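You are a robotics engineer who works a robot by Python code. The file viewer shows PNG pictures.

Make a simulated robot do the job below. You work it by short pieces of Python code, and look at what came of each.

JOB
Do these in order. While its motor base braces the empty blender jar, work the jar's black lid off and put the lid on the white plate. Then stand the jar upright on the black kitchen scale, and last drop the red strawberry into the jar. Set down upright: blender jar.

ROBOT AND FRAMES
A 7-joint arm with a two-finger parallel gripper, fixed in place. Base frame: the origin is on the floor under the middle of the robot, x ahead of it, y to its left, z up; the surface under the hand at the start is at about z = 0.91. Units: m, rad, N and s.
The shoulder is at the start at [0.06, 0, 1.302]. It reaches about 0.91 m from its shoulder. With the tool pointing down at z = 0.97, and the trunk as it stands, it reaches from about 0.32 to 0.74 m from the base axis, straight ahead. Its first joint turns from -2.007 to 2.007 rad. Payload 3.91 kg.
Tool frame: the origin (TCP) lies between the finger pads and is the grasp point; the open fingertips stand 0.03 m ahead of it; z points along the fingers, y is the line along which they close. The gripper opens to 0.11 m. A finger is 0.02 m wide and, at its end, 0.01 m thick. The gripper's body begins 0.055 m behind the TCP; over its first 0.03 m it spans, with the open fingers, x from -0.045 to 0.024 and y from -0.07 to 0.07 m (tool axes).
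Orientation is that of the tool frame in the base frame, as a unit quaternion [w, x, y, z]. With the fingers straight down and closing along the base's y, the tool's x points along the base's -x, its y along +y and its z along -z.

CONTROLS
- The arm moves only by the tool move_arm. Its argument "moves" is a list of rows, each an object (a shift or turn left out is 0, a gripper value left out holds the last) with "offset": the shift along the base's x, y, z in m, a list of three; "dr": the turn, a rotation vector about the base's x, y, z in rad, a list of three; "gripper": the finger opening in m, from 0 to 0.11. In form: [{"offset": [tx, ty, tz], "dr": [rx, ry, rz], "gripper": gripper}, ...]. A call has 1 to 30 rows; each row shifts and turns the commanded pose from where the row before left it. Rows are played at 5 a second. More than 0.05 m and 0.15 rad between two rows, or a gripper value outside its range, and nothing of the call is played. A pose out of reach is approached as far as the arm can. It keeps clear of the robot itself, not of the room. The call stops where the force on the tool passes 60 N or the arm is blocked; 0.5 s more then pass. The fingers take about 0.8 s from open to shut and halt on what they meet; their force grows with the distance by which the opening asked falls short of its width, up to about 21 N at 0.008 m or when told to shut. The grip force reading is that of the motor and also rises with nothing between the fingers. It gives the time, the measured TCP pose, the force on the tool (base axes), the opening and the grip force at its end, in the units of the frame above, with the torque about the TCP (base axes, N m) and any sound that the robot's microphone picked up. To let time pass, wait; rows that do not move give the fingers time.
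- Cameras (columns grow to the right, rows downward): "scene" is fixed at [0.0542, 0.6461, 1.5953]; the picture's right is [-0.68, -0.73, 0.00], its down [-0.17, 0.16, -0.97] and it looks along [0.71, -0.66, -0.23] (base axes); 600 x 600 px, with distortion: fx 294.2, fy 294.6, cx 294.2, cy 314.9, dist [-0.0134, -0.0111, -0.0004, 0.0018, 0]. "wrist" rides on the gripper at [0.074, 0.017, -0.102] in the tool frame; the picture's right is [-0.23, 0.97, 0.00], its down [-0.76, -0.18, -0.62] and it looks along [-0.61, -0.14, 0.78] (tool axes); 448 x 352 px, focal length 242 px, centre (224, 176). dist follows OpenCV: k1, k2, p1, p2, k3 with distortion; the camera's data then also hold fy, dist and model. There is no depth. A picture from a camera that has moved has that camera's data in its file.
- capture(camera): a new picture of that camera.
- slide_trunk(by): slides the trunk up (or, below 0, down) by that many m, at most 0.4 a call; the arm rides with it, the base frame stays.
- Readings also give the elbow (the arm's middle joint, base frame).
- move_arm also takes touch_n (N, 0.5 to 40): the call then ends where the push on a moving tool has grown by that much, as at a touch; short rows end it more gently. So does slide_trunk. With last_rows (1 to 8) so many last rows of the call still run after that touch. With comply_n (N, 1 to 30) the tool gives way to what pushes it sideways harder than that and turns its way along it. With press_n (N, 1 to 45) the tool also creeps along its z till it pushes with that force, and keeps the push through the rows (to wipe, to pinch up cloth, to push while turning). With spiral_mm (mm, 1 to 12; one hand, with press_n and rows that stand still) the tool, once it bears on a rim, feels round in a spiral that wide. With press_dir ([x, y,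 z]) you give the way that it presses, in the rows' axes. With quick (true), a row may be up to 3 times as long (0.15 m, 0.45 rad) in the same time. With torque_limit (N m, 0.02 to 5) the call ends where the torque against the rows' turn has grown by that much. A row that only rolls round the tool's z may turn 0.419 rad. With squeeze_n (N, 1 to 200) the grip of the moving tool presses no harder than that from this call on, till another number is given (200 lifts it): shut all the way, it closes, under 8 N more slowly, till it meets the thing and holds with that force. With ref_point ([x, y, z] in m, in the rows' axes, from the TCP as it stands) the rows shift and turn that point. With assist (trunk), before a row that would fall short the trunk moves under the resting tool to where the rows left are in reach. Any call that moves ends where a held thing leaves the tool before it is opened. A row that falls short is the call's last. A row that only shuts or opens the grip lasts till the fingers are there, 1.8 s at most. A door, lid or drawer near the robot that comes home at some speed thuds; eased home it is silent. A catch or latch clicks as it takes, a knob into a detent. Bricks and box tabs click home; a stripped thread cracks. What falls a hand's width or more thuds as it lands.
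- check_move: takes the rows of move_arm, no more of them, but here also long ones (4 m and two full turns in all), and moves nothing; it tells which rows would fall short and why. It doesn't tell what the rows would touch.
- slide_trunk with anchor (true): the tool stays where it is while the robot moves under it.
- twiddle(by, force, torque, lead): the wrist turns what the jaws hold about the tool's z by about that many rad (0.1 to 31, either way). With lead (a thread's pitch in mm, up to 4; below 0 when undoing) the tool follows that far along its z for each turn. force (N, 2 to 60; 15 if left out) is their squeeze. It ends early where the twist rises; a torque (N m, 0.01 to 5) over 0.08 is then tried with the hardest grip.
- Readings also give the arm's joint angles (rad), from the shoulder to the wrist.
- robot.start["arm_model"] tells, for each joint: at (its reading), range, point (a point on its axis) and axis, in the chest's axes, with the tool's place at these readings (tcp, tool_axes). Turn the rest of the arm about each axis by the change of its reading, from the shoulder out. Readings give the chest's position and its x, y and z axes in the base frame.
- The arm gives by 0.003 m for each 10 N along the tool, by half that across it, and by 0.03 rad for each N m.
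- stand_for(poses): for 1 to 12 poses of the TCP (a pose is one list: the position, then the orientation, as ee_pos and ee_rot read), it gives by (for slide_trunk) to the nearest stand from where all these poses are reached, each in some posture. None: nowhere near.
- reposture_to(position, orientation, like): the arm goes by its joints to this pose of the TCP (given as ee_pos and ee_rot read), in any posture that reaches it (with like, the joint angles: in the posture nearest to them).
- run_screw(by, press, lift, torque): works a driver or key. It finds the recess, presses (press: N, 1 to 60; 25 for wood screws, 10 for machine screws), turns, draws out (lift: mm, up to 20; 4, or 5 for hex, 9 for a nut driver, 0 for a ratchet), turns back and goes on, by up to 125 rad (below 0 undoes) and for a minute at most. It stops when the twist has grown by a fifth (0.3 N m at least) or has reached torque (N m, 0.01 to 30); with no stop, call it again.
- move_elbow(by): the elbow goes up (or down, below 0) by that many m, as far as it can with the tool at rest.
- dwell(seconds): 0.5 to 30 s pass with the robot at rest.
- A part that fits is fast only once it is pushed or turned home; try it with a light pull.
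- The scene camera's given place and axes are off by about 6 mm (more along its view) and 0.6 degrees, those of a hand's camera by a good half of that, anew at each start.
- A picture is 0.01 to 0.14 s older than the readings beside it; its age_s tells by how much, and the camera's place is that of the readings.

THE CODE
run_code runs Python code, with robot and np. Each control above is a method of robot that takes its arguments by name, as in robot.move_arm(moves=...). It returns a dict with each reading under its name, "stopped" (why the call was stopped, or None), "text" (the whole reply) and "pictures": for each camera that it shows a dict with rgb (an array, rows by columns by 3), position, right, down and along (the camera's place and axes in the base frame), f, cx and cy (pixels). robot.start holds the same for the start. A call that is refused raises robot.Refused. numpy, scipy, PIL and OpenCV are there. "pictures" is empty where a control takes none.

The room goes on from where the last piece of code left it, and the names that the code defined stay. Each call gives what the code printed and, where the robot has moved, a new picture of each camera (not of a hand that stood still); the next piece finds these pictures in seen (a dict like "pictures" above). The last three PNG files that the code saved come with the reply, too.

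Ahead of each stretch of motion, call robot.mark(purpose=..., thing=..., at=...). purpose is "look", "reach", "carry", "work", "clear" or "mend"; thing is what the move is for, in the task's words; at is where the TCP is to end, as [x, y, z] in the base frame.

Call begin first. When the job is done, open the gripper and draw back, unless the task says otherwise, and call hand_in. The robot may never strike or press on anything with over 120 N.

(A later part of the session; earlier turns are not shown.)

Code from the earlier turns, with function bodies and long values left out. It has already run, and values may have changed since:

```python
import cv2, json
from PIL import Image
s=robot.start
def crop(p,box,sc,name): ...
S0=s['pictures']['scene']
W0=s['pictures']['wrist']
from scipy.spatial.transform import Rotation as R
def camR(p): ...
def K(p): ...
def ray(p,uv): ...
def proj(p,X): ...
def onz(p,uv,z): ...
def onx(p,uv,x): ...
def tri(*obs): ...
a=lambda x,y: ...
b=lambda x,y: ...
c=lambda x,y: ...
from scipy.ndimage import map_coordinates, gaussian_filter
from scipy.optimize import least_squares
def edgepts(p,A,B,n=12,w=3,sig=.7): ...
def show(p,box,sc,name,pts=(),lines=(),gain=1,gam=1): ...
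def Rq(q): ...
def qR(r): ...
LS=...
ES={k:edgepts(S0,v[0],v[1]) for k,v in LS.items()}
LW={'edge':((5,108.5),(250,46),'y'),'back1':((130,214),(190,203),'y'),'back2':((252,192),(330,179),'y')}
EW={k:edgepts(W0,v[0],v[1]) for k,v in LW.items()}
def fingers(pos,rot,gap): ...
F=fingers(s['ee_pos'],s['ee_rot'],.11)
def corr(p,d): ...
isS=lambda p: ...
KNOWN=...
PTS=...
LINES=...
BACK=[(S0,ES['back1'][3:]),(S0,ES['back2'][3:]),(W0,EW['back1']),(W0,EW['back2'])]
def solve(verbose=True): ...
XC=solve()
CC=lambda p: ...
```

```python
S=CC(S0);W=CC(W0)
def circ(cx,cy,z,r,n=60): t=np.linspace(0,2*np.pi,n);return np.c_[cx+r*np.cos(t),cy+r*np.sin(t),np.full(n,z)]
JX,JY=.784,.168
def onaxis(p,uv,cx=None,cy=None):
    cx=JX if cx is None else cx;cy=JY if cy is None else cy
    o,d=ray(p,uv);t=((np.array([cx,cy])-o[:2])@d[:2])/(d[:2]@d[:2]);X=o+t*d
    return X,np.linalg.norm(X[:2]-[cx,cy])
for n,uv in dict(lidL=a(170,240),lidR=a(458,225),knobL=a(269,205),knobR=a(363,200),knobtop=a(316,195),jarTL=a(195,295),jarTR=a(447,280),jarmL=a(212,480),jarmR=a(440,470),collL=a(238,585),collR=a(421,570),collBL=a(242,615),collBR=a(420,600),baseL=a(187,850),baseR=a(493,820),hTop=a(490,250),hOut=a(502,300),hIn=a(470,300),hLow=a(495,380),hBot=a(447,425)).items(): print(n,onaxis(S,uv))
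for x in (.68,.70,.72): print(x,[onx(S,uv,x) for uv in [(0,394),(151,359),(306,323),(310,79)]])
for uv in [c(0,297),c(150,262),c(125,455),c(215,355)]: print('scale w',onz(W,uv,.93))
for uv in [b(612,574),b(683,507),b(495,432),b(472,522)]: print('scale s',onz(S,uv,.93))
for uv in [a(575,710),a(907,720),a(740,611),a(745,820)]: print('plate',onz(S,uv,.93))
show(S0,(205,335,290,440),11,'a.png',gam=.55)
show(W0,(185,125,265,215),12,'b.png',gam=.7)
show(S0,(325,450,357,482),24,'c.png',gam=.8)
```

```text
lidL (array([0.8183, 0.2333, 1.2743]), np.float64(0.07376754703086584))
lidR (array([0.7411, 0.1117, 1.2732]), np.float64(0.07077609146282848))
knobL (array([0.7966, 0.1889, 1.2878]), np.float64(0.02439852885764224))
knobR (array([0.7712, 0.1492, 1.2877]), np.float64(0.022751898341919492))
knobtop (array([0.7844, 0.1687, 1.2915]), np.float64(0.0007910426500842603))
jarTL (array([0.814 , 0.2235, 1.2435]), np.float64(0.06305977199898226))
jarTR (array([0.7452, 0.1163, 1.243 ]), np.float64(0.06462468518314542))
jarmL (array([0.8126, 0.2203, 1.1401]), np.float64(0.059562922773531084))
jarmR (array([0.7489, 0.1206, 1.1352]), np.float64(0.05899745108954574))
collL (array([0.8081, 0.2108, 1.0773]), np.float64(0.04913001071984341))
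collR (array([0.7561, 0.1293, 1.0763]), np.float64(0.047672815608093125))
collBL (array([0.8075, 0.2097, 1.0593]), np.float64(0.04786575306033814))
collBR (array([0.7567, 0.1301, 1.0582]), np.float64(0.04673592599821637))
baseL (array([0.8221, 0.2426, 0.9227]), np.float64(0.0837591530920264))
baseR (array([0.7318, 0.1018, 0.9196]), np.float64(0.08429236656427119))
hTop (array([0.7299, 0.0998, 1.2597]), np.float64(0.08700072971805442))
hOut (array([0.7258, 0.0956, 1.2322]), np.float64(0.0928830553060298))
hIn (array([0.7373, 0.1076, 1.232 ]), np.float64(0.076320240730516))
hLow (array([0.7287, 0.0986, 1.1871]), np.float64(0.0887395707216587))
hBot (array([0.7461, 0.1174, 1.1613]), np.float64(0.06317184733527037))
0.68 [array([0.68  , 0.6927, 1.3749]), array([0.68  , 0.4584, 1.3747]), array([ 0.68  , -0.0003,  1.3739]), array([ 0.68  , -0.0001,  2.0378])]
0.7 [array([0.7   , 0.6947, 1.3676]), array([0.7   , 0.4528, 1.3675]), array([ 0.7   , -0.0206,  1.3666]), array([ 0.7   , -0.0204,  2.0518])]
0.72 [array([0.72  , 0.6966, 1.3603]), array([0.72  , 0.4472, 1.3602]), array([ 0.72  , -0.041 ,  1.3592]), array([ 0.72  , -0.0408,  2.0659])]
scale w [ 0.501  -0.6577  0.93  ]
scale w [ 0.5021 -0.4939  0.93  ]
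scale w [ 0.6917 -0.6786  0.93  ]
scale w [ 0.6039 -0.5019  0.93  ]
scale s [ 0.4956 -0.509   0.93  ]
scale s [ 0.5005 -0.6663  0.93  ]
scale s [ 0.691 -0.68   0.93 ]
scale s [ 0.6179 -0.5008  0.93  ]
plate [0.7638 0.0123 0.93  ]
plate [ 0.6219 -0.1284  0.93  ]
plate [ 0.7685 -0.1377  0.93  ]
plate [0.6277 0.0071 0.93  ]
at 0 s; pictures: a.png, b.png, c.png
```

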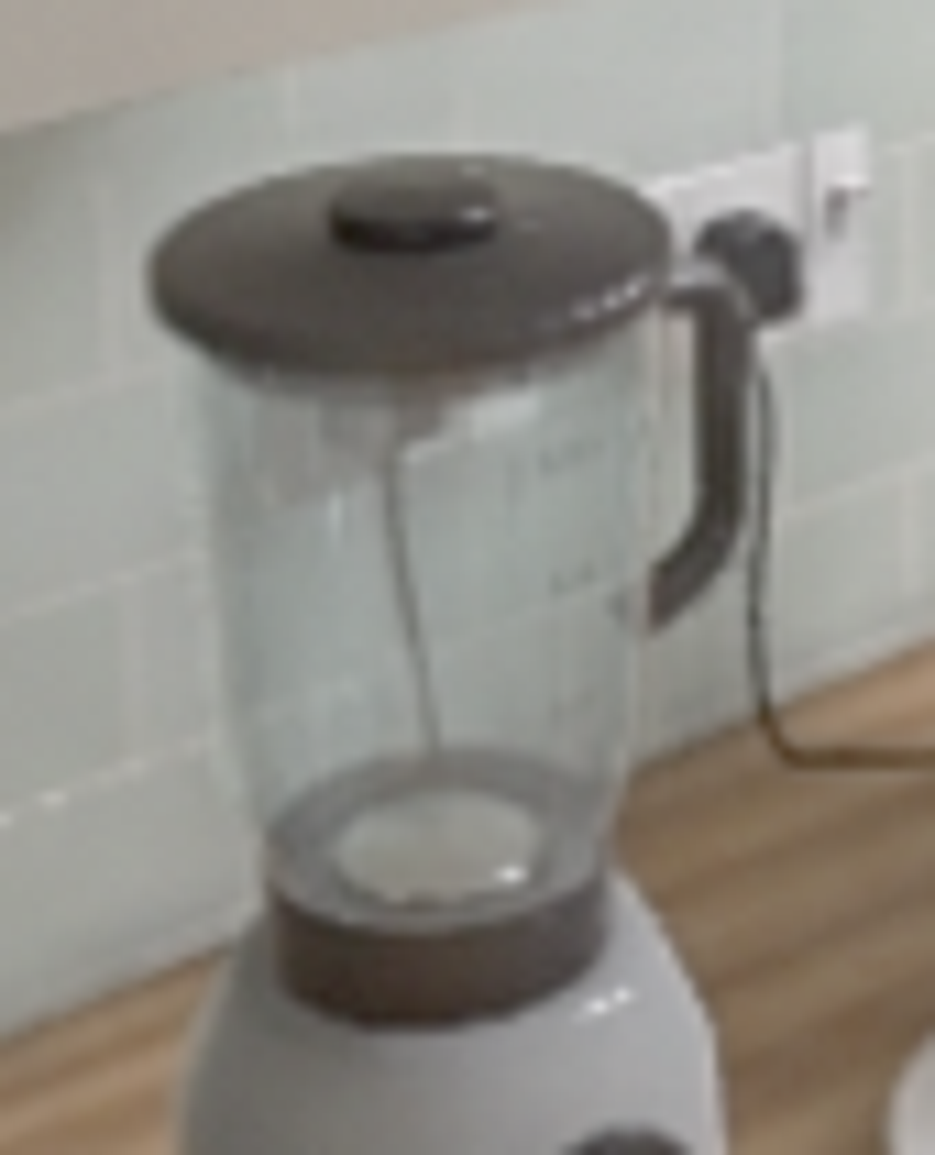

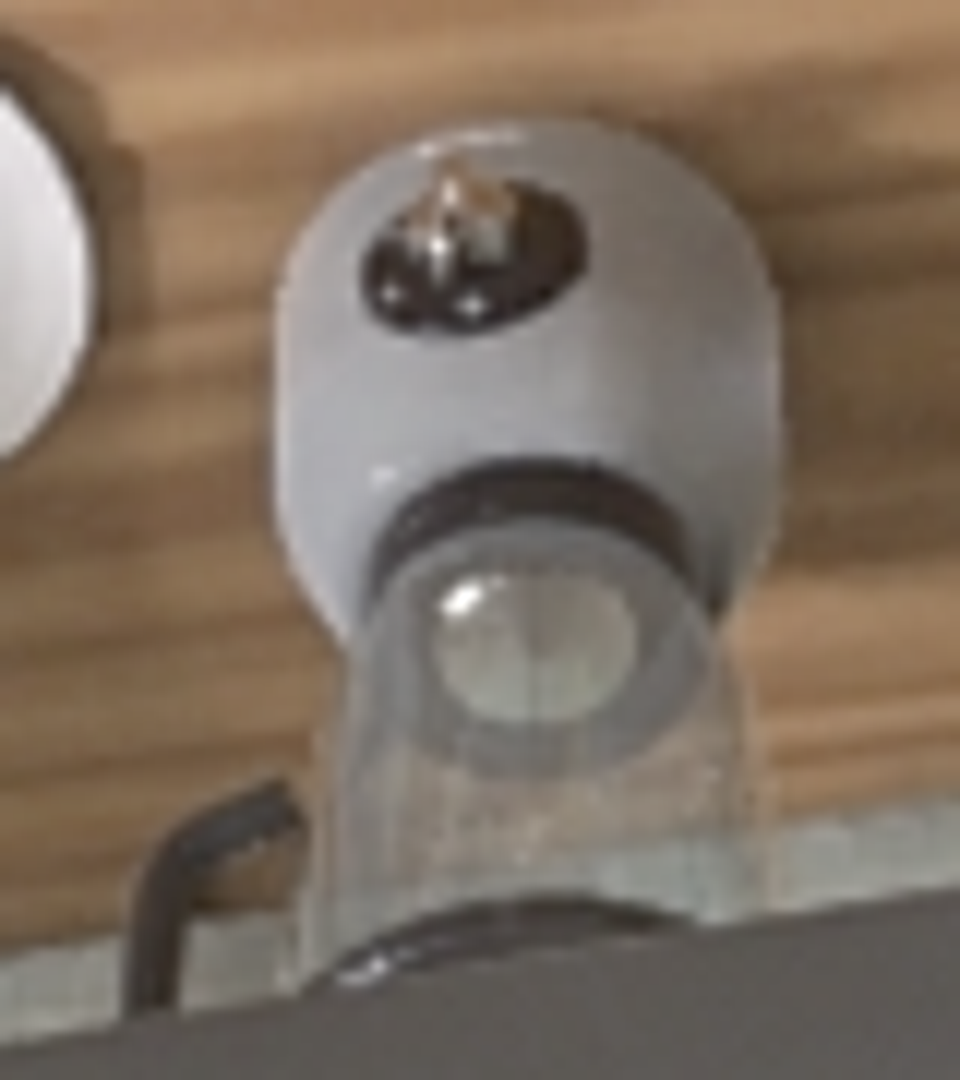

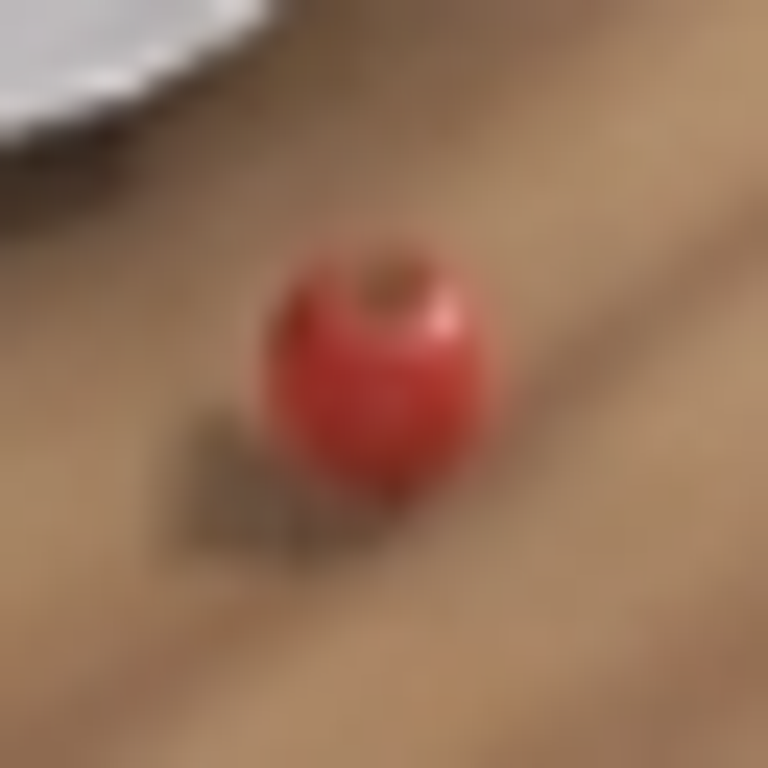

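```python
AM=s['arm_model'];Q0=np.array(AM['at']);RNG=np.array(AM['range']);PT=np.array(AM['point']);AX=np.array(AM['axis']);AX/=np.linalg.norm(AX,axis=1)[:,None]
def fk(q,chest=np.array([0,0,1.3022])):
    Rm=np.eye(3);t=np.zeros(3);pts=[]
    for i in range(7):
        pts.append(Rm@PT[i]+t+chest)
        Ri=R.from_rotvec(AX[i]*(q[i]-Q0[i])).as_matrix()
        t=t+Rm@(PT[i]-Ri@PT[i]);Rm=Rm@Ri
    return Rm@np.array(AM['tcp'])+t+chest,R.from_matrix(Rm@np.array(AM['tool_axes']).T),np.array(pts)
def ik(pos,rot,q0,chest=np.array([0,0,1.3022]),w=.003):
    q0=np.clip(q0,RNG[:,0]+.02,RNG[:,1]-.02)
    def r(q):
        p,o,_=fk(q,chest);return np.r_[p-pos,.3*(o*rot.inv()).as_rotvec(),w*(q-q0)]
    o=least_squares(r,q0,bounds=(RNG[:,0]+.01,RNG[:,1]-.01));return o.x,np.linalg.norm(o.fun[:6])
def ori(yaw,pitch,roll=0):
    # fingers along yaw, pitched down; camera on top at roll 0 (degrees)
    B=R.from_matrix(np.array([[0,0,1.],[0,-1,0],[1,0,0]]).T)
    return R.from_euler('z',yaw,degrees=True)*R.from_euler('y',pitch,degrees=True)*B*R.from_euler('z',roll,degrees=True)
print(ori(0,15).as_matrix())
rg=np.random.default_rng(0)
seq=[('pre',[.58,.168,1.34],ori(0,15)),('lid',[.765,.168,1.295],ori(0,15)),('out',[.58,.12,1.31],ori(0,15)),('plate',[.675,-.06,.96],ori(10,22)),('handle',[.775,.06,1.21],ori(0,10)),('mid',[.45,-.35,1.3],ori(-45,10)),('scale',[.53,-.66,1.09],ori(-45,10)),('berry',[.548,-.033,.945],ori(-10,65)),('drop',[.59,-.575,1.17],ori(-45,50))]
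for seed in ([-.3,.9,0,1.4,0,-.5,2.8],[-.3,.9,0,1.4,0,-.5,-2.8],[-.7,1.1,.8,1.4,1.5,.5,.8],[-.7,1.1,-.8,1.4,-1.5,.5,.8],[-.7,1.1,-.8,1.4,1.5,.5,2.],[-.3,.9,0,1.4,2.5,.5,.5],[-.3,.9,0,1.4,-2.5,.5,-.5],[0,1.1,.8,1.4,-1.5,.5,-2]):
    q=np.array(seed);print('seed',seed)
    for n,p_,o_ in seq:
        q,e=ik(np.array(p_),o_,q);print('  ',n,q.round(2),round(e,4),fk(q)[2][3].round(2))
```

```text
[[ 0.2588  0.      0.9659]
 [ 0.     -1.      0.    ]
 [ 0.9659  0.     -0.2588]]
seed [-0.3, 0.9, 0, 1.4, 0, -0.5, 2.8]
   pre [-0.49  0.39 -0.    2.26  0.62 -0.88  2.85] 0.0001 [0.22 0.08 1.65]
   lid [-0.34  0.77 -0.03  1.64  0.53 -0.62  2.81] 0.0 [0.34 0.1  1.55]
   out [-0.35  0.43  0.01  2.34  0.43 -0.97  2.98] 0.0 [0.24 0.07 1.64]
   plate [ 0.35  1.37  0.17  1.74 -0.43 -1.08  2.99] 0.0001 [ 0.43 -0.13  1.34]
   handle [ 0.08  0.96  0.29  1.71  0.16 -0.93  2.83] 0.0 [ 0.4  -0.02  1.5 ]
   mid [ 0.91  0.49  0.25  2.42  0.13 -1.17  2.99] 0.0001 [ 0.2  -0.16  1.63]
   scale [ 1.2   1.4   0.41  1.1  -0.4  -0.66  2.99] 0.0002 [ 0.21 -0.36  1.33]
   berry [ 0.16  1.12  0.14  2.03  0.33 -0.46  2.85] 0.0001 [ 0.42 -0.05  1.44]
   drop [ 0.79  1.09 -0.11  1.01  0.3   0.36  2.88] 0.0001 [ 0.31 -0.26  1.45]
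seed [-0.3, 0.9, 0, 1.4, 0, -0.5, -2.8]
   pre [-1.12  0.51 -0.8   2.26  0.4  -0.7  -2.99] 0.0001 [0.18 0.18 1.63]
   lid [-0.71  0.87 -0.62  1.64  0.27 -0.48 -2.86] 0.0 [0.31 0.19 1.53]
   out [-0.91  0.52 -0.68  2.34  0.25 -0.86 -2.92] 0.0 [0.21 0.16 1.62]
   plate [-0.21  1.48 -0.53  1.74 -0.22 -1.31 -2.59] 0.0001 [0.45 0.06 1.31]
   handle [-0.51  1.04 -0.6   1.71  0.09 -0.85 -2.67] 0.0 [0.38 0.15 1.47]
   mid [-0.05  0.7  -0.94  2.42 -0.07 -1.15 -2.57] 0.0 [ 0.33 -0.02  1.58]
   scale [ 0.67  1.5  -0.75  1.1  -0.11 -0.84 -2.32] 0.0001 [ 0.35 -0.26  1.3 ]
   berry [-0.2   1.14 -0.3   2.03 -0.33 -0.46 -2.5 ] 0.0 [0.42 0.06 1.43]
   drop [ 0.43  1.33 -1.14  1.01 -1.52 -0.79 -0.8 ] 0.0003 [ 0.39 -0.19  1.38]
seed [-0.7, 1.1, 0.8, 1.4, 1.5, 0.5, 0.8]
   pre [-1.46  1.01 -1.46  2.25  2.85  0.66  1.22] 0.0001 [0.13 0.32 1.51]
   lid [-0.99  1.19 -1.24  1.64  2.82  0.5   1.35] 0.0 [0.29 0.29 1.44]
   out [-1.34  1.09 -1.45  2.34  2.85  0.87  1.26] 0.0 [0.18 0.33 1.48]
   plate [-0.07  1.41 -0.36  1.74  2.85  1.27  0.37] 0.0004 [0.45 0.01 1.33]
   handle [-0.74  2.15 -2.18  1.69  2.85  0.93  2.57] 0.0206 [0.33 0.2  1.11]
   mid [-0.2   1.91 -1.94  2.42  2.85  1.49  2.09] 0.0005 [0.43 0.04 1.19]
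   scale [ 0.92  1.37 -0.17  1.1   2.85  0.77  0.35] 0.001 [ 0.29 -0.31  1.34]
   berry [-0.18  1.14 -0.27  2.03  2.85  0.45  0.58] 0.0001 [0.42 0.06 1.43]
   drop [ 0.91  1.09  0.19  1.    2.85 -0.36  0.13] 0.0002 [ 0.29 -0.28  1.45]
seed [-0.7, 1.1, -0.8, 1.4, -1.5, 0.5, 0.8]
   pre [-1.09  0.49 -0.76  2.25 -2.72  0.71  0.11] 0.0001 [0.18 0.17 1.63]
   lid [-0.69  0.86 -0.59  1.64 -2.85  0.49  0.24] 0.0 [0.31 0.18 1.53]
   out [-0.83  0.49 -0.57  2.34 -2.85  0.87  0.15] 0.0 [0.22 0.14 1.63]
   plate [-0.71  2.27 -1.47  1.74 -2.85  1.27  1.74] 0.0005 [0.31 0.16 1.05]
   handle [ 0.07  0.96  0.34  1.69 -2.85  0.92 -0.43] 0.0206 [ 0.4  -0.01  1.5 ]
   mid [ 1.63  0.98  1.28  2.42 -2.85  1.35 -0.98] 0.0012 [ 0.08 -0.33  1.51]
   scale [ 1.37  2.22  2.33  1.1  -2.85  0.41 -2.8 ] 0.0008 [ 0.15 -0.31  1.09]
   berry [ 0.96  2.5   1.85  2.03 -2.74  1.79 -2.41] 0.0001 [ 0.23 -0.18  1.  ]
   drop [ 1.16  1.84  2.3   1.01 -2.49  1.33 -2.78] 0.0001 [ 0.24 -0.34  1.22]
seed [-0.7, 1.1, -0.8, 1.4, 1.5, 0.5, 2.0]
   pre [-1.45  1.34 -1.7   2.25  2.56  0.83  1.75] 0.0001 [0.14 0.37 1.4 ]
   lid [-1.04  1.44 -1.55  1.64  2.6   0.63  1.89] 0.0 [0.29 0.31 1.35]
   out [-1.34  1.42 -1.68  2.34  2.67  1.02  1.7 ] 0.0 [0.18 0.36 1.36]
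   plate [-0.07  1.41 -0.36  1.74  2.85  1.27  0.37] 0.0005 [0.45 0.01 1.33]
   handle [-0.74  2.15 -2.18  1.69  2.85  0.93  2.57] 0.0206 [0.33 0.2  1.11]
   mid [-0.2   1.91 -1.94  2.42  2.85  1.49  2.09] 0.0005 [0.43 0.04 1.19]
   scale [ 0.92  1.37 -0.17  1.1   2.85  0.77  0.35] 0.001 [ 0.29 -0.31  1.34]
   berry [-0.18  1.14 -0.27  2.03  2.85  0.45  0.58] 0.0001 [0.42 0.06 1.43]
   drop [ 0.91  1.09  0.19  1.    2.85 -0.36  0.13] 0.0002 [ 0.29 -0.28  1.45]
seed [-0.3, 0.9, 0, 1.4, 2.5, 0.5, 0.5]
   pre [-1.46  1.01 -1.46  2.25  2.85  0.66  1.22] 0.0002 [0.13 0.32 1.51]
   lid [-0.99  1.19 -1.24  1.64  2.82  0.5   1.35] 0.0 [0.29 0.29 1.44]
   out [-1.34  1.09 -1.45  2.34  2.85  0.87  1.26] 0.0 [0.18 0.33 1.48]
   plate [-0.07  1.41 -0.36  1.74  2.85  1.27  0.37] 0.0004 [0.45 0.01 1.33]
   handle [-0.74  2.15 -2.18  1.69  2.85  0.93  2.57] 0.0206 [0.33 0.2  1.11]
   mid [-0.2   1.91 -1.94  2.42  2.85  1.49  2.09] 0.0005 [0.43 0.04 1.19]
   scale [ 0.92  1.37 -0.17  1.1   2.85  0.77  0.35] 0.001 [ 0.29 -0.31  1.34]
   berry [-0.18  1.14 -0.27  2.03  2.85  0.45  0.58] 0.0001 [0.42 0.06 1.43]
   drop [ 0.91  1.09  0.19  1.    2.85 -0.36  0.13] 0.0002 [ 0.29 -0.28  1.45]
seed [-0.3, 0.9, 0, 1.4, -2.5, 0.5, -0.5]
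   pre [-0.41  0.39  0.09  2.26 -2.51  0.9  -0.33] 0.0 [0.22 0.08 1.65]
   lid [-0.29  0.77  0.04  1.64 -2.59  0.65 -0.39] 0.0 [0.34 0.09 1.55]
   out [-0.28  0.43  0.09  2.34 -2.7   0.98 -0.2 ] 0.0 [0.25 0.06 1.64]
   plate [-0.71  2.27 -1.47  1.74 -2.85  1.27  1.73] 0.0006 [0.31 0.16 1.05]
   handle [ 0.07  0.96  0.34  1.69 -2.85  0.92 -0.43] 0.0206 [ 0.4  -0.01  1.5 ]
   mid [ 1.63  0.98  1.28  2.42 -2.85  1.35 -0.98] 0.0012 [ 0.08 -0.33  1.51]
   scale [ 1.37  2.22  2.33  1.1  -2.85  0.41 -2.8 ] 0.0008 [ 0.15 -0.31  1.09]
   berry [ 0.96  2.5   1.85  2.03 -2.74  1.79 -2.41] 0.0001 [ 0.23 -0.18  1.  ]
   drop [ 1.16  1.84  2.3   1.01 -2.49  1.33 -2.78] 0.0001 [ 0.24 -0.34  1.22]
seed [0, 1.1, 0.8, 1.4, -1.5, 0.5, -2]
   pre [ 0.41  0.73  1.2   2.25 -2.42  1.31 -0.88] 0.0001 [ 0.32 -0.07  1.58]
   lid [ 0.27  1.03  1.    1.64 -2.57  0.99 -1.12] 0.0 [ 0.4  -0.06  1.48]
   out [ 0.52  0.78  1.17  2.34 -2.57  1.32 -0.83] 0.0 [ 0.32 -0.11  1.57]
   plate [ 1.12  2.51  1.75  1.74 -2.85  0.66 -2.77] 0.0005 [ 0.19 -0.2   0.99]
   handle [ 0.19  1.    0.52  1.69 -2.85  0.95 -0.58] 0.0206 [ 0.4  -0.05  1.49]
   mid [ 1.63  0.99  1.29  2.42 -2.85  1.35 -0.99] 0.0011 [ 0.08 -0.33  1.51]
   scale [ 1.37  2.22  2.33  1.1  -2.85  0.41 -2.8 ] 0.0008 [ 0.15 -0.31  1.09]
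   berry [ 0.96  2.5   1.85  2.03 -2.74  1.79 -2.41] 0.0001 [ 0.23 -0.18  1.  ]
   drop [ 1.16  1.84  2.3   1.01 -2.49  1.33 -2.78] 0.0001 [ 0.24 -0.34  1.22]
at 0 s; pictures: none, as the robot has not moved
```

```python
def ik2(pos,rot,q0,chest=np.array([0,0,1.3022]),w=.003,m=.3):
    lo=RNG[:,0]+m;hi=RNG[:,1]-m;hi[3]=2.5
    q0=np.clip(q0,lo+.01,hi-.01)
    def r(q):
        p,o,_=fk(q,chest);return np.r_[p-pos,.3*(o*rot.inv()).as_rotvec(),w*(q-q0)]
    o=least_squares(r,q0,bounds=(lo,hi));return o.x,np.linalg.norm(o.fun[:6])
seq=[('pre',[.58,.168,1.34],ori(0,15)),('lid',[.765,.168,1.295],ori(0,15)),('out',[.58,.12,1.31],ori(0,15)),('plate',[.675,-.06,.96],ori(-35,22)),('preh',[.62,.04,1.21],ori(0,20)),('handle',[.775,.06,1.21],ori(10,25)),('out',[.56,0,1.27],ori(-10,25)),('mid',[.42,-.35,1.3],ori(-55,25)),('scale',[.53,-.66,1.09],ori(-60,25)),('mid',[.42,-.35,1.3],ori(-45,45)),('berry',[.548,-.033,.945],ori(-15,60)),('mid',[.42,-.35,1.3],ori(-45,45)),('drop',[.59,-.575,1.17],ori(-50,50))]
for seed in ([-.3,.9,0,1.4,0,-.5,2.8],[-.3,.9,0,1.4,0,-.5,-2.8]):
    q=np.array(seed);print('seed',seed)
    for n,p_,o_ in seq:
        q,e=ik2(np.array(p_),o_,q);print('  ',n,q.round(2),round(e,4),fk(q)[2][3].round(2))
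q1,e=ik2(np.array(seq[0][1]),seq[0][2],np.array([-.3,.5,.2,2.2,.7,-.9,2.7]))
for t in np.linspace(0,1,9):
    p_,o_,pts=fk(Q0+(q1-Q0)*t);print(round(t,2),p_,o_.as_matrix()[:,2],pts[5],pts[3])
print(q1)
```

```text
seed [-0.3, 0.9, 0, 1.4, 0, -0.5, 2.8]
   pre [-0.17  0.41  0.38  2.26  0.67 -0.97  2.7 ] 0.0001 [0.24 0.05 1.64]
   lid [-0.13  0.79  0.29  1.64  0.59 -0.72  2.56] 0.0 [0.36 0.05 1.55]
   out [ 0.13  0.5   0.6   2.34  0.52 -1.09  2.7 ] 0.0001 [ 0.27 -0.01  1.63]
   plate [ 0.23  1.45  0.45  1.65  0.56 -1.36  2.7 ] 0.0 [ 0.44 -0.07  1.32]
   preh [ 0.4   0.8   0.64  2.27  0.24 -1.12  2.63] 0.0 [ 0.35 -0.1   1.55]
   handle [ 0.32  0.95  0.58  1.65  0.18 -0.51  2.51] 0.0001 [ 0.38 -0.09  1.5 ]
   out [ 0.42  0.49  0.63  2.43  0.5  -0.97  2.7 ] 0.0 [ 0.26 -0.07  1.63]
   mid [ 1.15  0.39  0.58  2.4   0.56 -0.85  2.7 ] 0.0001 [ 0.15 -0.15  1.65]
   scale [ 1.08  1.31  0.34  1.1   0.43 -0.46  2.47] 0.0001 [ 0.25 -0.33  1.37]
   mid [ 1.02  0.27  0.29  2.22  0.62 -0.16  2.5 ] 0.0001 [ 0.14 -0.11  1.67]
   berry [ 0.35  1.19  0.4   2.06  0.55 -0.72  2.58] 0.0001 [ 0.42 -0.11  1.42]
   mid [ 0.94  0.27  0.2   2.22  0.49 -0.14  2.64] 0.0001 [ 0.15 -0.11  1.67]
   drop [ 0.61  1.13 -0.49  1.01  0.81  0.44  2.7 ] 0.0003 [ 0.35 -0.22  1.44]
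seed [-0.3, 0.9, 0, 1.4, 0, -0.5, -2.8]
   pre [-1.3   0.64 -1.07  2.26  0.22 -0.64 -2.7 ] 0.0001 [0.16 0.23 1.6 ]
   lid [-0.82  0.94 -0.82  1.64  0.1  -0.46 -2.56] 0.0 [0.3  0.22 1.51]
   out [-1.11  0.64 -0.96  2.34  0.12 -0.82 -2.66] 0.0 [0.2  0.21 1.6 ]
   plate [-0.62  1.57 -0.7   1.65  0.85 -0.6  -2.61] 0.0001 [0.39 0.21 1.28]
   preh [-0.66  0.83 -0.7   2.27 -0.05 -1.02 -2.6 ] 0.0001 [0.32 0.17 1.54]
   handle [-0.42  0.95 -0.57  1.65 -0.48 -0.65 -2.37] 0.0001 [0.37 0.12 1.5 ]
   out [-0.86  0.62 -0.95  2.43 -0.08 -0.78 -2.57] 0.0001 [0.24 0.16 1.61]
   mid [-0.22  0.6  -1.12  2.4  -0.17 -0.68 -2.47] 0.0 [0.3  0.02 1.61]
   scale [ 0.6   1.4  -0.72  1.1  -0.21 -0.36 -2.19] 0.0001 [ 0.36 -0.24  1.34]
   mid [ 0.4   0.28 -0.42  2.22 -0.66 -0.16 -2.42] 0.0001 [ 0.18 -0.07  1.67]
   berry [-0.27  1.17 -0.34  2.06 -0.15 -0.56 -2.52] 0.0001 [0.42 0.09 1.42]
   mid [ 0.44  0.28 -0.38  2.22 -0.59 -0.15 -2.5 ] 0.0002 [ 0.18 -0.07  1.67]
   drop [ 0.92  1.1   0.24  1.01 -0.56  0.39 -2.7 ] 0.0002 [ 0.29 -0.28  1.45]
0.0 [0.3315 0.2534 1.6408] [ 0.0034  0.0026 -1.    ] [0.3308 0.2528 1.8458] [0.1368 0.0719 1.6782]
0.12 [0.3844 0.3062 1.5883] [ 0.0755  0.1903 -0.9788] [0.3689 0.2671 1.7889] [0.1491 0.0743 1.675 ]
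0.25 [0.4321 0.3474 1.5398] [ 0.1585  0.3659 -0.917 ] [0.3995 0.2723 1.7278] [0.162  0.0751 1.6715]
0.38 [0.477  0.3716 1.496 ] [ 0.2714  0.5002 -0.8223] [0.4213 0.269  1.6645] [0.1753 0.0743 1.6677]
0.5 [0.5196 0.3743 1.4561] [ 0.4202  0.5657 -0.7095] [0.4333 0.2583 1.6014] [0.1888 0.0718 1.6637]
0.62 [0.5567 0.3529 1.419 ] [ 0.5929  0.5434 -0.5943] [0.4351 0.2415 1.5408] [0.2023 0.0676 1.6594]
0.75 [0.583  0.3077 1.3853] [ 0.7623  0.4287 -0.485 ] [0.4266 0.2199 1.4846] [0.2157 0.0618 1.6548]
0.88 [0.5922 0.2434 1.3575] [ 0.8952  0.2363 -0.3779] [0.4086 0.195  1.4349] [0.2288 0.0542 1.65  ]
1.0 [0.58  0.168 1.34 ] [ 0.9659 -0.0001 -0.2589] [0.382  0.1681 1.393 ] [0.2413 0.045  1.645 ]
[-0.1699  0.4091  0.3769  2.2553  0.6702 -0.9671  2.702 ]
at 0 s; pictures: none, as the robot has not moved
```

```python
P1=np.array([.56,.168,1.34]);O1=ori(0,15)
q1,e=ik2(P1,O1,np.array([-.1,.42,.45,2.3,.7,-1.0,2.65]));print(q1,e)
robot.mark(purpose='reach',thing="jar's black lid",at=P1.tolist())
r=robot.reposture_to(position=P1.tolist(),orientation=[float(v) for v in qR(O1)],like=q1.tolist())
print(r['text'])
```

```text
[-0.1119  0.3922  0.4739  2.3134  0.6958 -1.0194  2.6885] 2.778633164788411e-06
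clock: 5.4
ee_pos: [0.561, 0.1667, 1.3394]
ee_rot: [-0.001, 0.794, -0.001, 0.609]
ft_force: [0.7, 0.3, -0.3]
torque: [-0.02, 0.02, -0.01]
finger_gap: 0.1099
grasp_force: 0.0
joint angles: [-0.126, 0.386, 0.454, 2.316, 0.691, -1.011, 2.7]
elbow: [0.2325, 0.0394, 1.649]
trunk travel left (down, up): [-0.887, 0.103]
chest position: [-0.0005, 0.0002, 1.3023]
chest axes: [[1.0, -0.0008, -0.0001], [0.0008, 1.0, -0.0001], [0.0001, 0.0001, 1.0]]
at 5 s; pictures: scene, wrist
```

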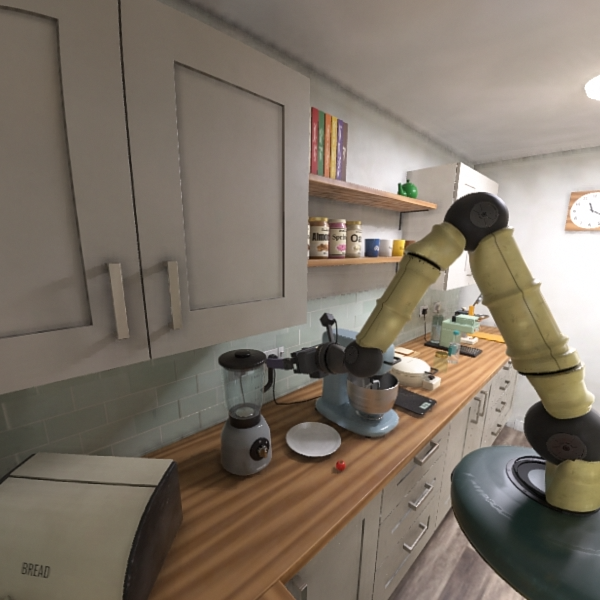

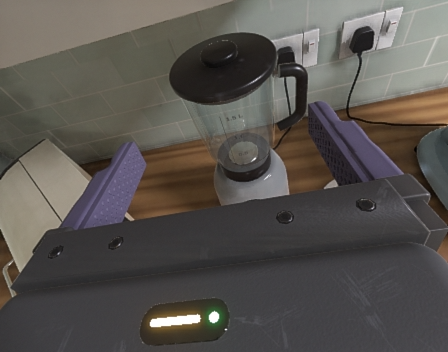

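```python
S1=seen['scene'];W1=seen['wrist'];r1=r
show(W1,(155,20,325,210),6,'a.png',gam=.65)
show(W1,(160,25,290,115),9,'b.png',gam=.55)
show(S1,(210,295,400,405),6,'c.png',gam=.65)
```

```text
at 5 s; pictures: a.png, b.png, c.png
```

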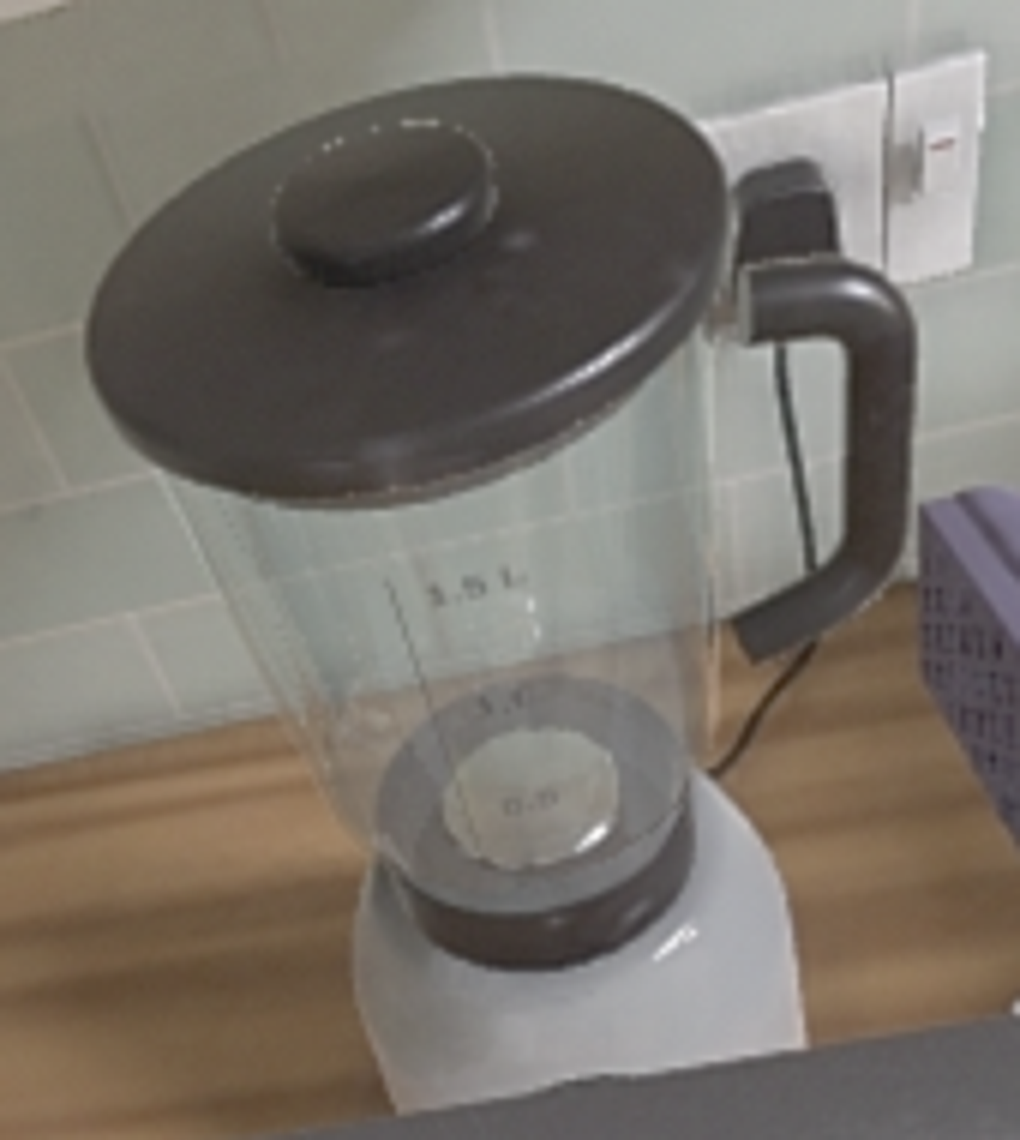

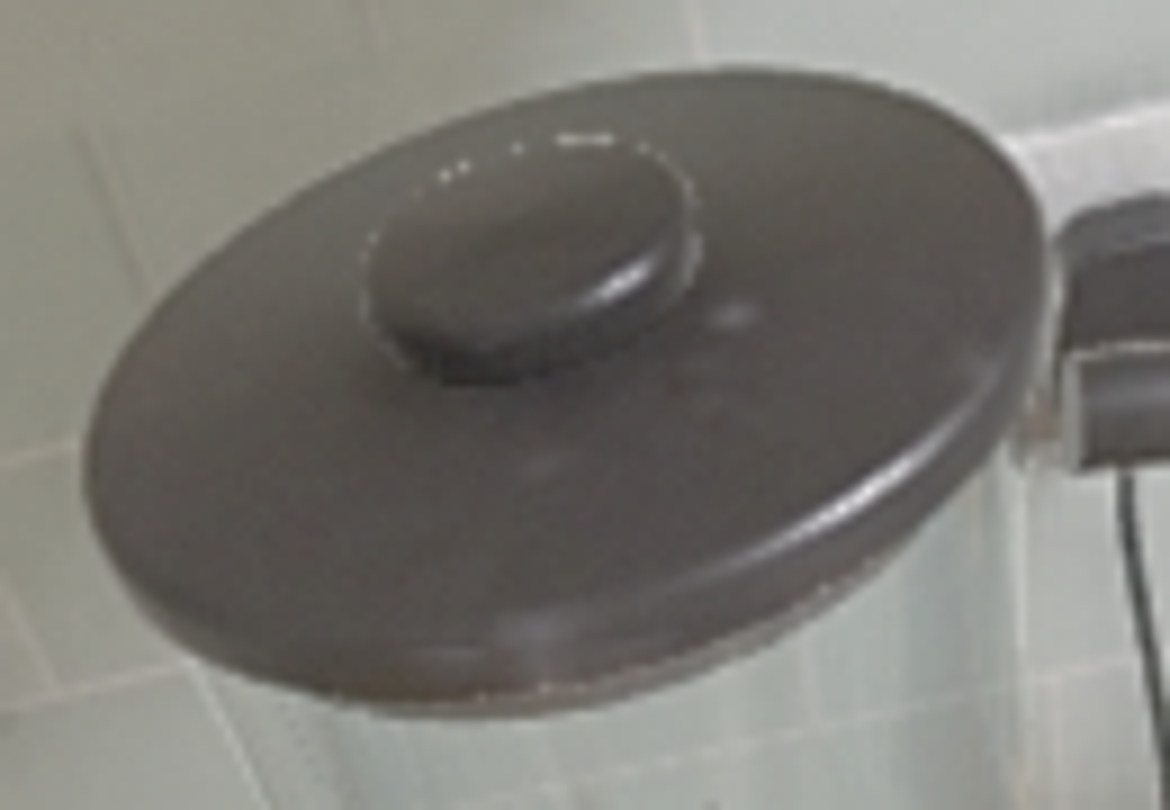

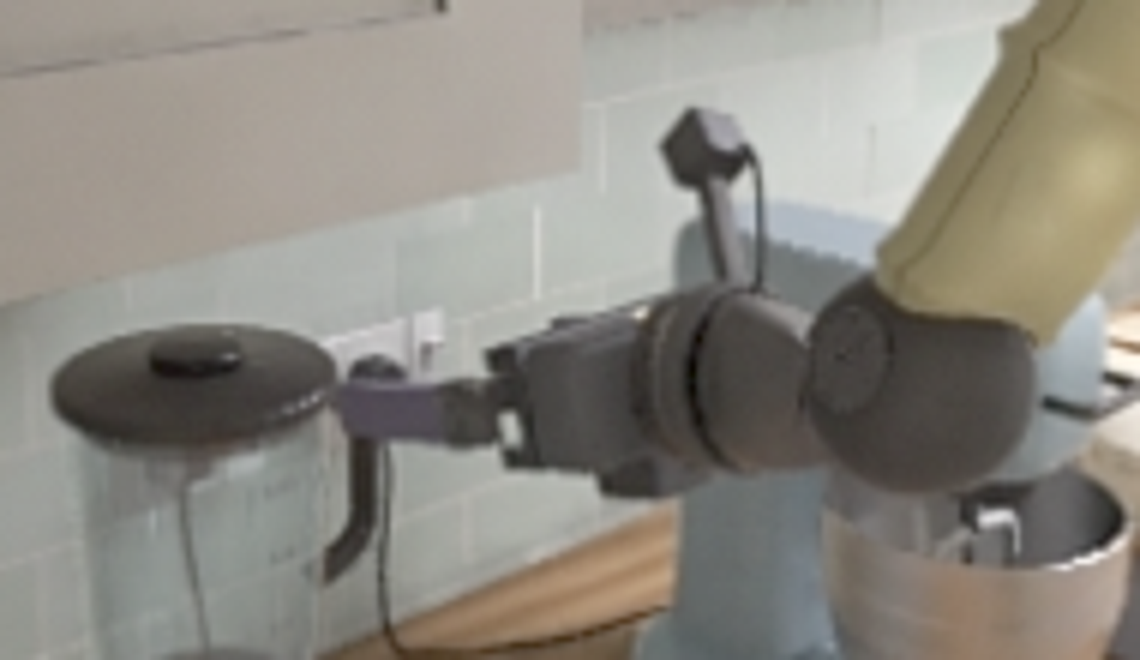

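```python
d=lambda x,y:(155+x/6-.5,20+y/6-.5)
e_=lambda x,y:(160+x/9-.5,25+y/9-.5)
s11=lambda x,y:(205+x/11-.5,335+y/11-.5)
w12=lambda x,y:(185+x/12-.5,125+y/12-.5)
PTS['jarfloor']=[(S0,s11(438,846)),(W0,w12(535,648)),(W1,d(531,798))]
PTS['knob']=[(S0,s11(414,208)),(W1,e_(532,260))]
PTS['lidc']=[(S0,s11(411,264)),(W1,e_(565,384))]
del PTS['lidc']
PTS['sockTR']=[(S0,a(565,159)),(W1,d(985,50))]
PTS['sockBR']=[(S0,a(566,256)),(W1,d(972,266))]
PTS['hbot']=[(W0,w12(290,802)),(W1,d(745,640))]
E1b=np.vstack([edgepts(W1,(147,151),(200,138)),edgepts(W1,(365,103),(440,88))]);E1c=edgepts(W1,(5,67),(225,4))
BACK.append((W1,E1b));LINES.append((W1,E1c,'y'))
XC=solve()
S=CC(S0);W=CC(W0);V=CC(W1)
def planeof(p,E):
    D=np.array([ray(p,e)[1] for e in E]);n=np.cross(D.mean(0),[0,1,0]);n/=np.linalg.norm(n);return n,n@p['position']
n1,k1=planeof(S,ES['cabbot']);n2,k2=planeof(V,E1c)
print('cab x,z',np.linalg.solve(np.array([n1[[0,2]],n2[[0,2]]]),[k1,k2]))
def boxl(pos,rot,x0,x1,y0,y1,z0,z1):
    c=np.array([[x,y,z] for x in(x0,x1) for y in(y0,y1) for z in(z0,z1)]);c=rot.apply(c)+pos
    return [c[[i,j]] for i in range(8) for j in range(i) if bin(i^j).count('1')==1]
def handl(r):
    pos=np.array(r['ee_pos']);rot=Rq(r['ee_rot']);g=r['finger_gap']/2
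    return boxl(pos,rot,-.045,.024,-.05,.05,-.115,-.06)+boxl(pos,rot,-.01,.01,g,g+.01,-.04,.03)+boxl(pos,rot,-.01,.01,-g,-g-.01,-.04,.03)+boxl(pos,rot,.073,.075,.016,.018,-.103,-.101)
show(S1,(250,300,390,400),8,'a.png',lines=[proj(S,l) for l in handl(r1)],gam=.6)
show(S0,(300,100,440,250),7,'b.png',lines=[proj(S,l) for l in handl(s)],gam=.6)
show(W1,(0,0,448,352),3,'c.png',np.vstack([E1b,E1c]),lines=[proj(V,l) for l in handl(r1)[12:36]])
```

```text
cost 62.837581820390696 219
scene [ 0.0079  0.0007 -0.005   0.008  -0.0085  0.0109] [0.0021 0.0035 0.002  0.0022 0.0018 0.004 ]
wrist [-0.0024 -0.0013 -0.0013  0.0022  0.0016 -0.0037] [0.001  0.0021 0.0027 0.0006 0.0005 0.0011]
yaw,zc,xb [0.0032 0.913  1.0405] [0.0039 0.0055 0.0059]
berry [ 0.5483 -0.0298  0.9259] [0.004  0.0045 0.0076]
plate [ 0.6911 -0.055   0.9357] [0.0062 0.0054 0.0084]
dial [0.6917 0.1688 0.9956] [0.0053 0.003  0.007 ]
jarfloor [0.7852 0.1702 1.0928] [0.0047 0.001  0.0051]
disp [ 0.5223 -0.5825  0.9346] [0.0054 0.0127 0.0099]
corner [0.4274 0.3286 0.9131] [0.002  0.0024 0.0058]
knob [0.7849 0.1699 1.2871] [0.0052 0.0009 0.0027]
sockTR [0.7064 0.072  1.3251] [0.007  0.0025 0.0035]
sockBR [0.7091 0.0703 1.2889] [0.0089 0.0032 0.0058]
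hbot [0.7736 0.1023 1.1529] [0.014  0.0027 0.0139]
cab x,z [0.7791 1.34  ]
at 5 s; pictures: a.png, b.png, c.png
```

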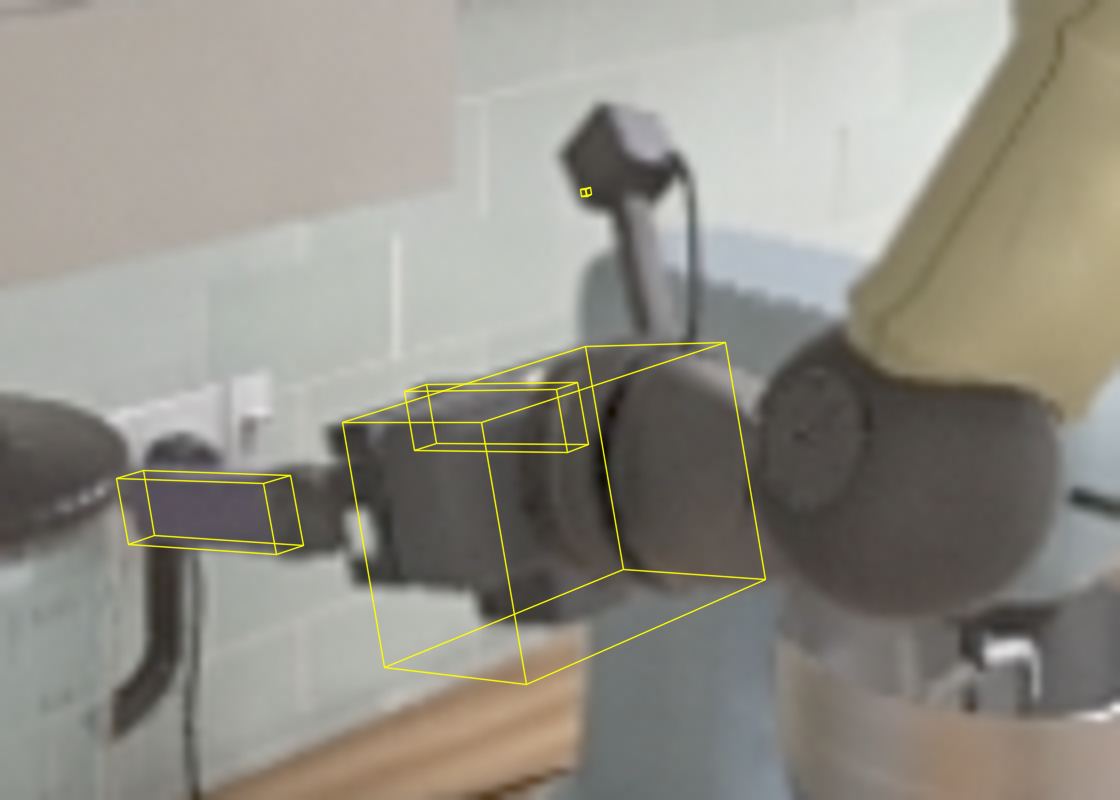

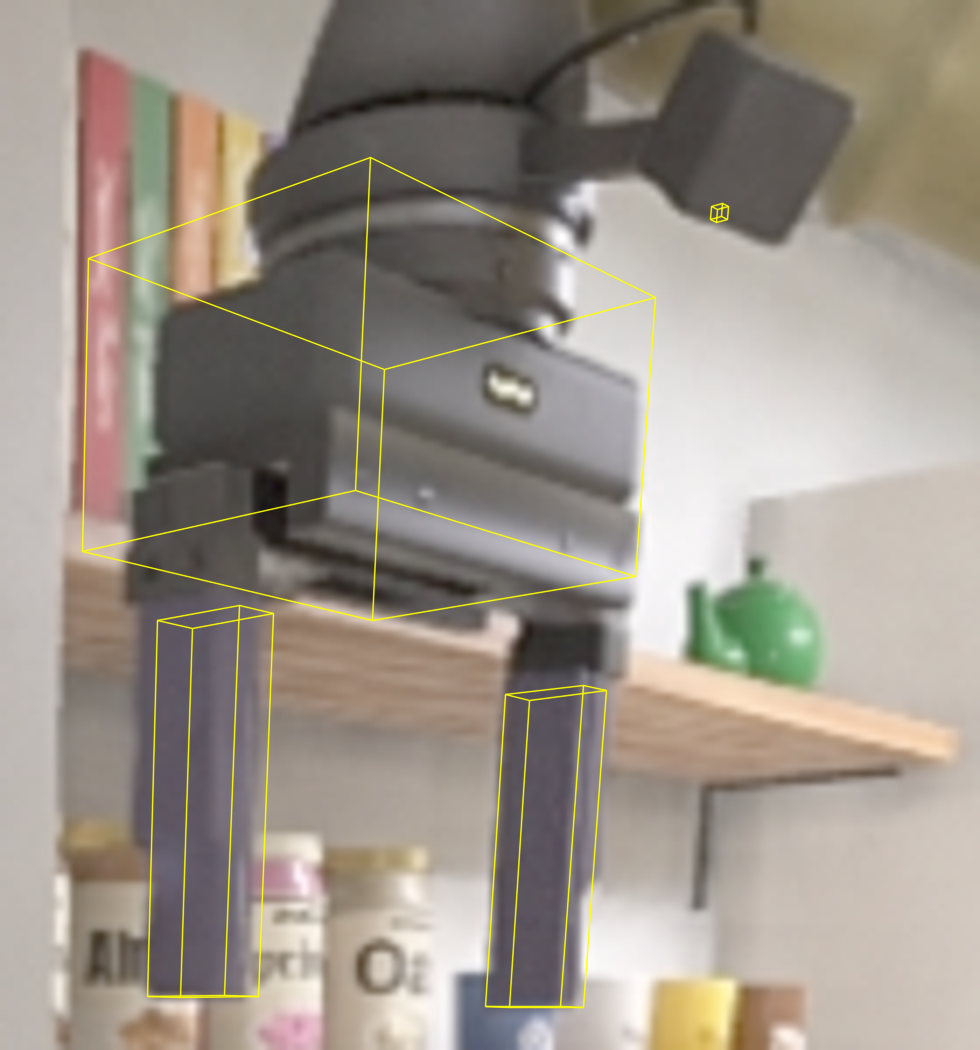

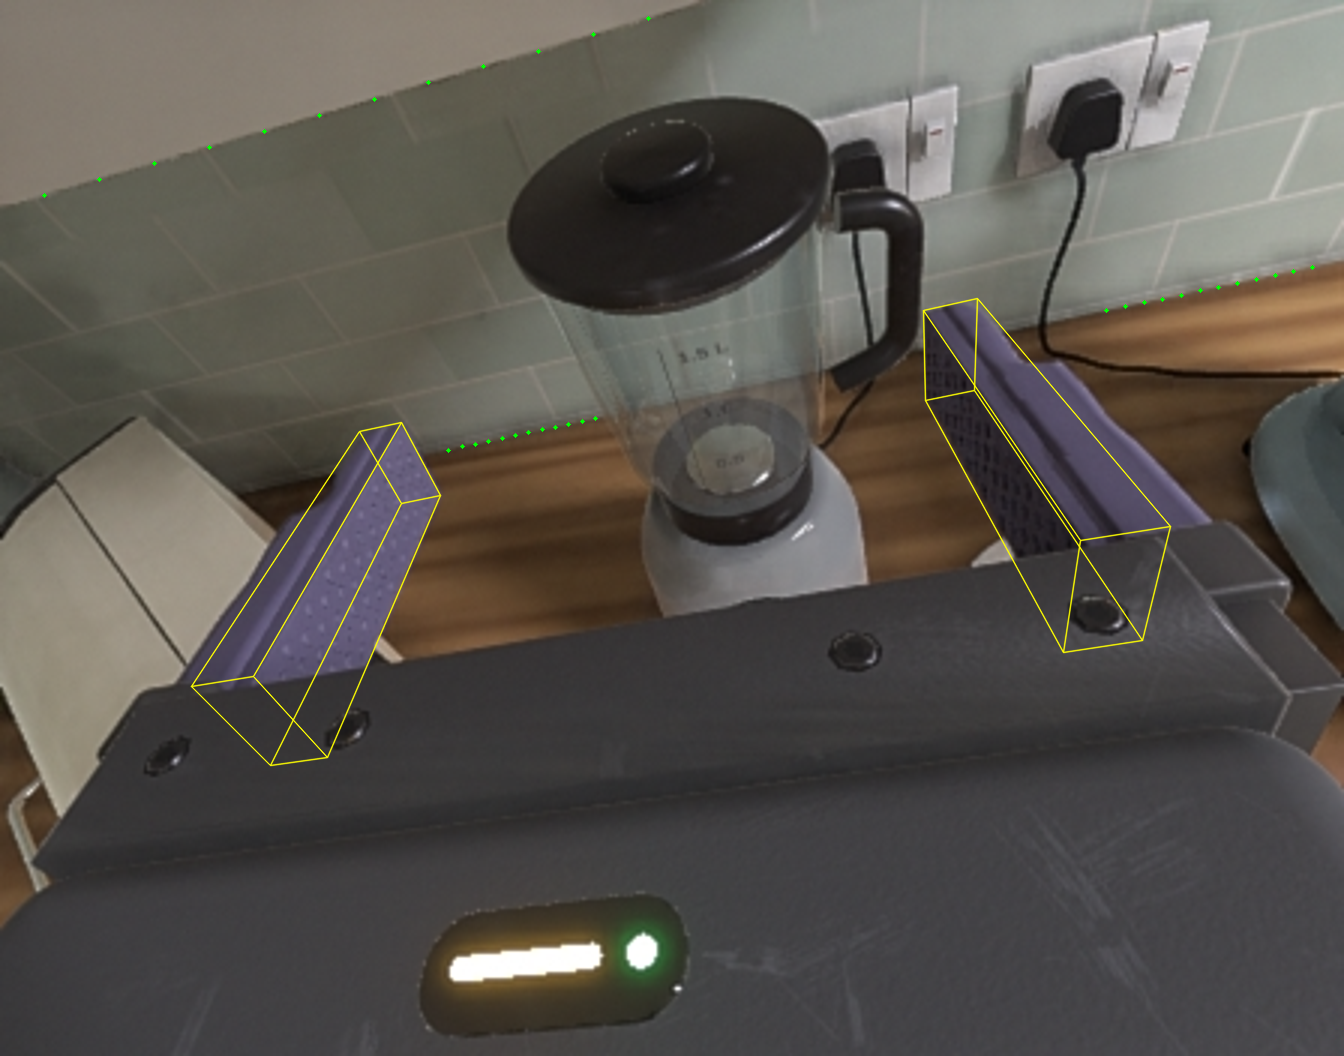

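```python
t3=lambda x,y:(x/3-.5,y/3-.5)
PTS['sockTR']=[(S0,a(565,159)),(W1,t3(1209,20))]
PTS['sockBR']=[(S0,a(566,256)),(W1,t3(1184,137))]
PTS['bread']=[(S0,(347/2-.5,919/2-.5)),(W1,t3(136,417)),(W0,t3(912,443))]
XC=solve()
S=CC(S0);W=CC(W0);V=CC(W1)
E0c=edgepts(W0,(432,198),(447,196),n=4)
n1,k1=planeof(S,ES['cabbot']);n2,k2=planeof(V,E1c);n3,k3=planeof(W,E0c)
print('cab x,z',np.linalg.solve(np.array([n1[[0,2]],n3[[0,2]]]),[k1,k3]),np.linalg.solve(np.array([n2[[0,2]],n3[[0,2]]]),[k2,k3]))
JX,JY=XC[15+3*6:17+3*6]
for n,uv in dict(lidL=e_(83,470),lidR=e_(1047,260),knobL=e_(363,285),knobR=e_(699,235),jarTL=d(165,485),jarTR=d(712,350),jarmL=d(320,790),jarmR=d(720,700),collL=d(380,865),collR=d(692,790)).items(): print(n,onaxis(V,uv))
for n,uv in dict(hTopOut=d(800,262),hTopIn=d(800,338),hOut1=d(917,360),hIn1=d(845,370),hOut2=d(908,530),hIn2=d(845,540),hb=d(745,640)).items(): print(n,onx(V,uv,JX))
show(W0,(398,170,448,260),10,'a.png',E0c,gam=.7)
L=[circ(JX,JY,1.2755,.0715),circ(JX,JY,1.268,.0715),circ(JX,JY,1.29,.0235),circ(JX,JY,1.283,.0235),circ(JX,JY,1.257,.061)]
show(W1,(160,25,290,115),9,'b.png',gam=.55,lines=[proj(V,l) for l in L])
show(S0,(210,340,280,385),16,'c.png',gam=.55,lines=[proj(S,l) for l in L])
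```

```text
cost 226.08565183201114 225
scene [ 0.0073  0.0008 -0.0045  0.0084 -0.0093  0.0131] [0.0022 0.0035 0.0021 0.002  0.0018 0.0043]
wrist [-0.0024 -0.0005 -0.0021  0.0021  0.0017 -0.004 ] [0.001  0.002  0.0028 0.0006 0.0005 0.0011]
yaw,zc,xb [0.0037 0.9151 1.0384] [0.004  0.0068 0.0072]
berry [ 0.5476 -0.0287  0.9283] [0.0042 0.0046 0.0083]
plate [ 0.69   -0.0537  0.938 ] [0.0063 0.0054 0.0089]
dial [0.6899 0.1695 0.9985] [0.0056 0.0029 0.0075]
jarfloor [0.7841 0.1701 1.0941] [0.0049 0.001  0.0055]
disp [ 0.523  -0.5821  0.9349] [0.0057 0.0131 0.0104]
corner [0.4271 0.3283 0.9155] [0.0021 0.0023 0.007 ]
knob [0.7834 0.1697 1.2879] [0.0054 0.0009 0.0028]
sockTR [ 0.9892 -0.1732  1.1851] [0.0235 0.0153 0.0115]
sockBR [ 1.0165 -0.1993  1.0918] [0.0214 0.0144 0.0133]
hbot [0.7774 0.1016 1.1491] [0.014  0.0027 0.0139]
bread [0.6472 0.4406 1.2032] [0.003  0.0029 0.0033]
cab x,z [0.723  1.3608] [0.7281 1.3566]
lidL (array([0.7625, 0.2359, 1.2853]), np.float64(0.06938523544781662))
lidR (array([0.7728, 0.1005, 1.2752]), np.float64(0.07006216223222203))
knobL (array([0.7797, 0.193 , 1.292 ]), np.float64(0.023597951948178077))
knobR (array([0.7834, 0.1463, 1.2852]), np.float64(0.023418097827685294))
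jarTL (array([0.7642, 0.2329, 1.2469]), np.float64(0.06604184170535747))
jarTR (array([0.7747, 0.1055, 1.2415]), np.float64(0.06481046894930563))
jarmL (array([0.7669, 0.2279, 1.1345]), np.float64(0.0604378588952336))
jarmR (array([0.7762, 0.1099, 1.1289]), np.float64(0.06023527725949332))
collL (array([0.7705, 0.2203, 1.0918]), np.float64(0.0521893827336565))
collR (array([0.7792, 0.1204, 1.0889]), np.float64(0.04952693609392126))
hTopOut [0.7834 0.0839 1.2522]
hTopIn [0.7834 0.0842 1.2336]
hOut1 [0.7834 0.0572 1.2207]
hIn1 [0.7834 0.0739 1.2224]
hOut2 [0.7834 0.0571 1.1703]
hIn2 [0.7834 0.0733 1.1714]
hb [0.7834 0.1008 1.1433]
at 5 s; pictures: a.png, b.png, c.png
```

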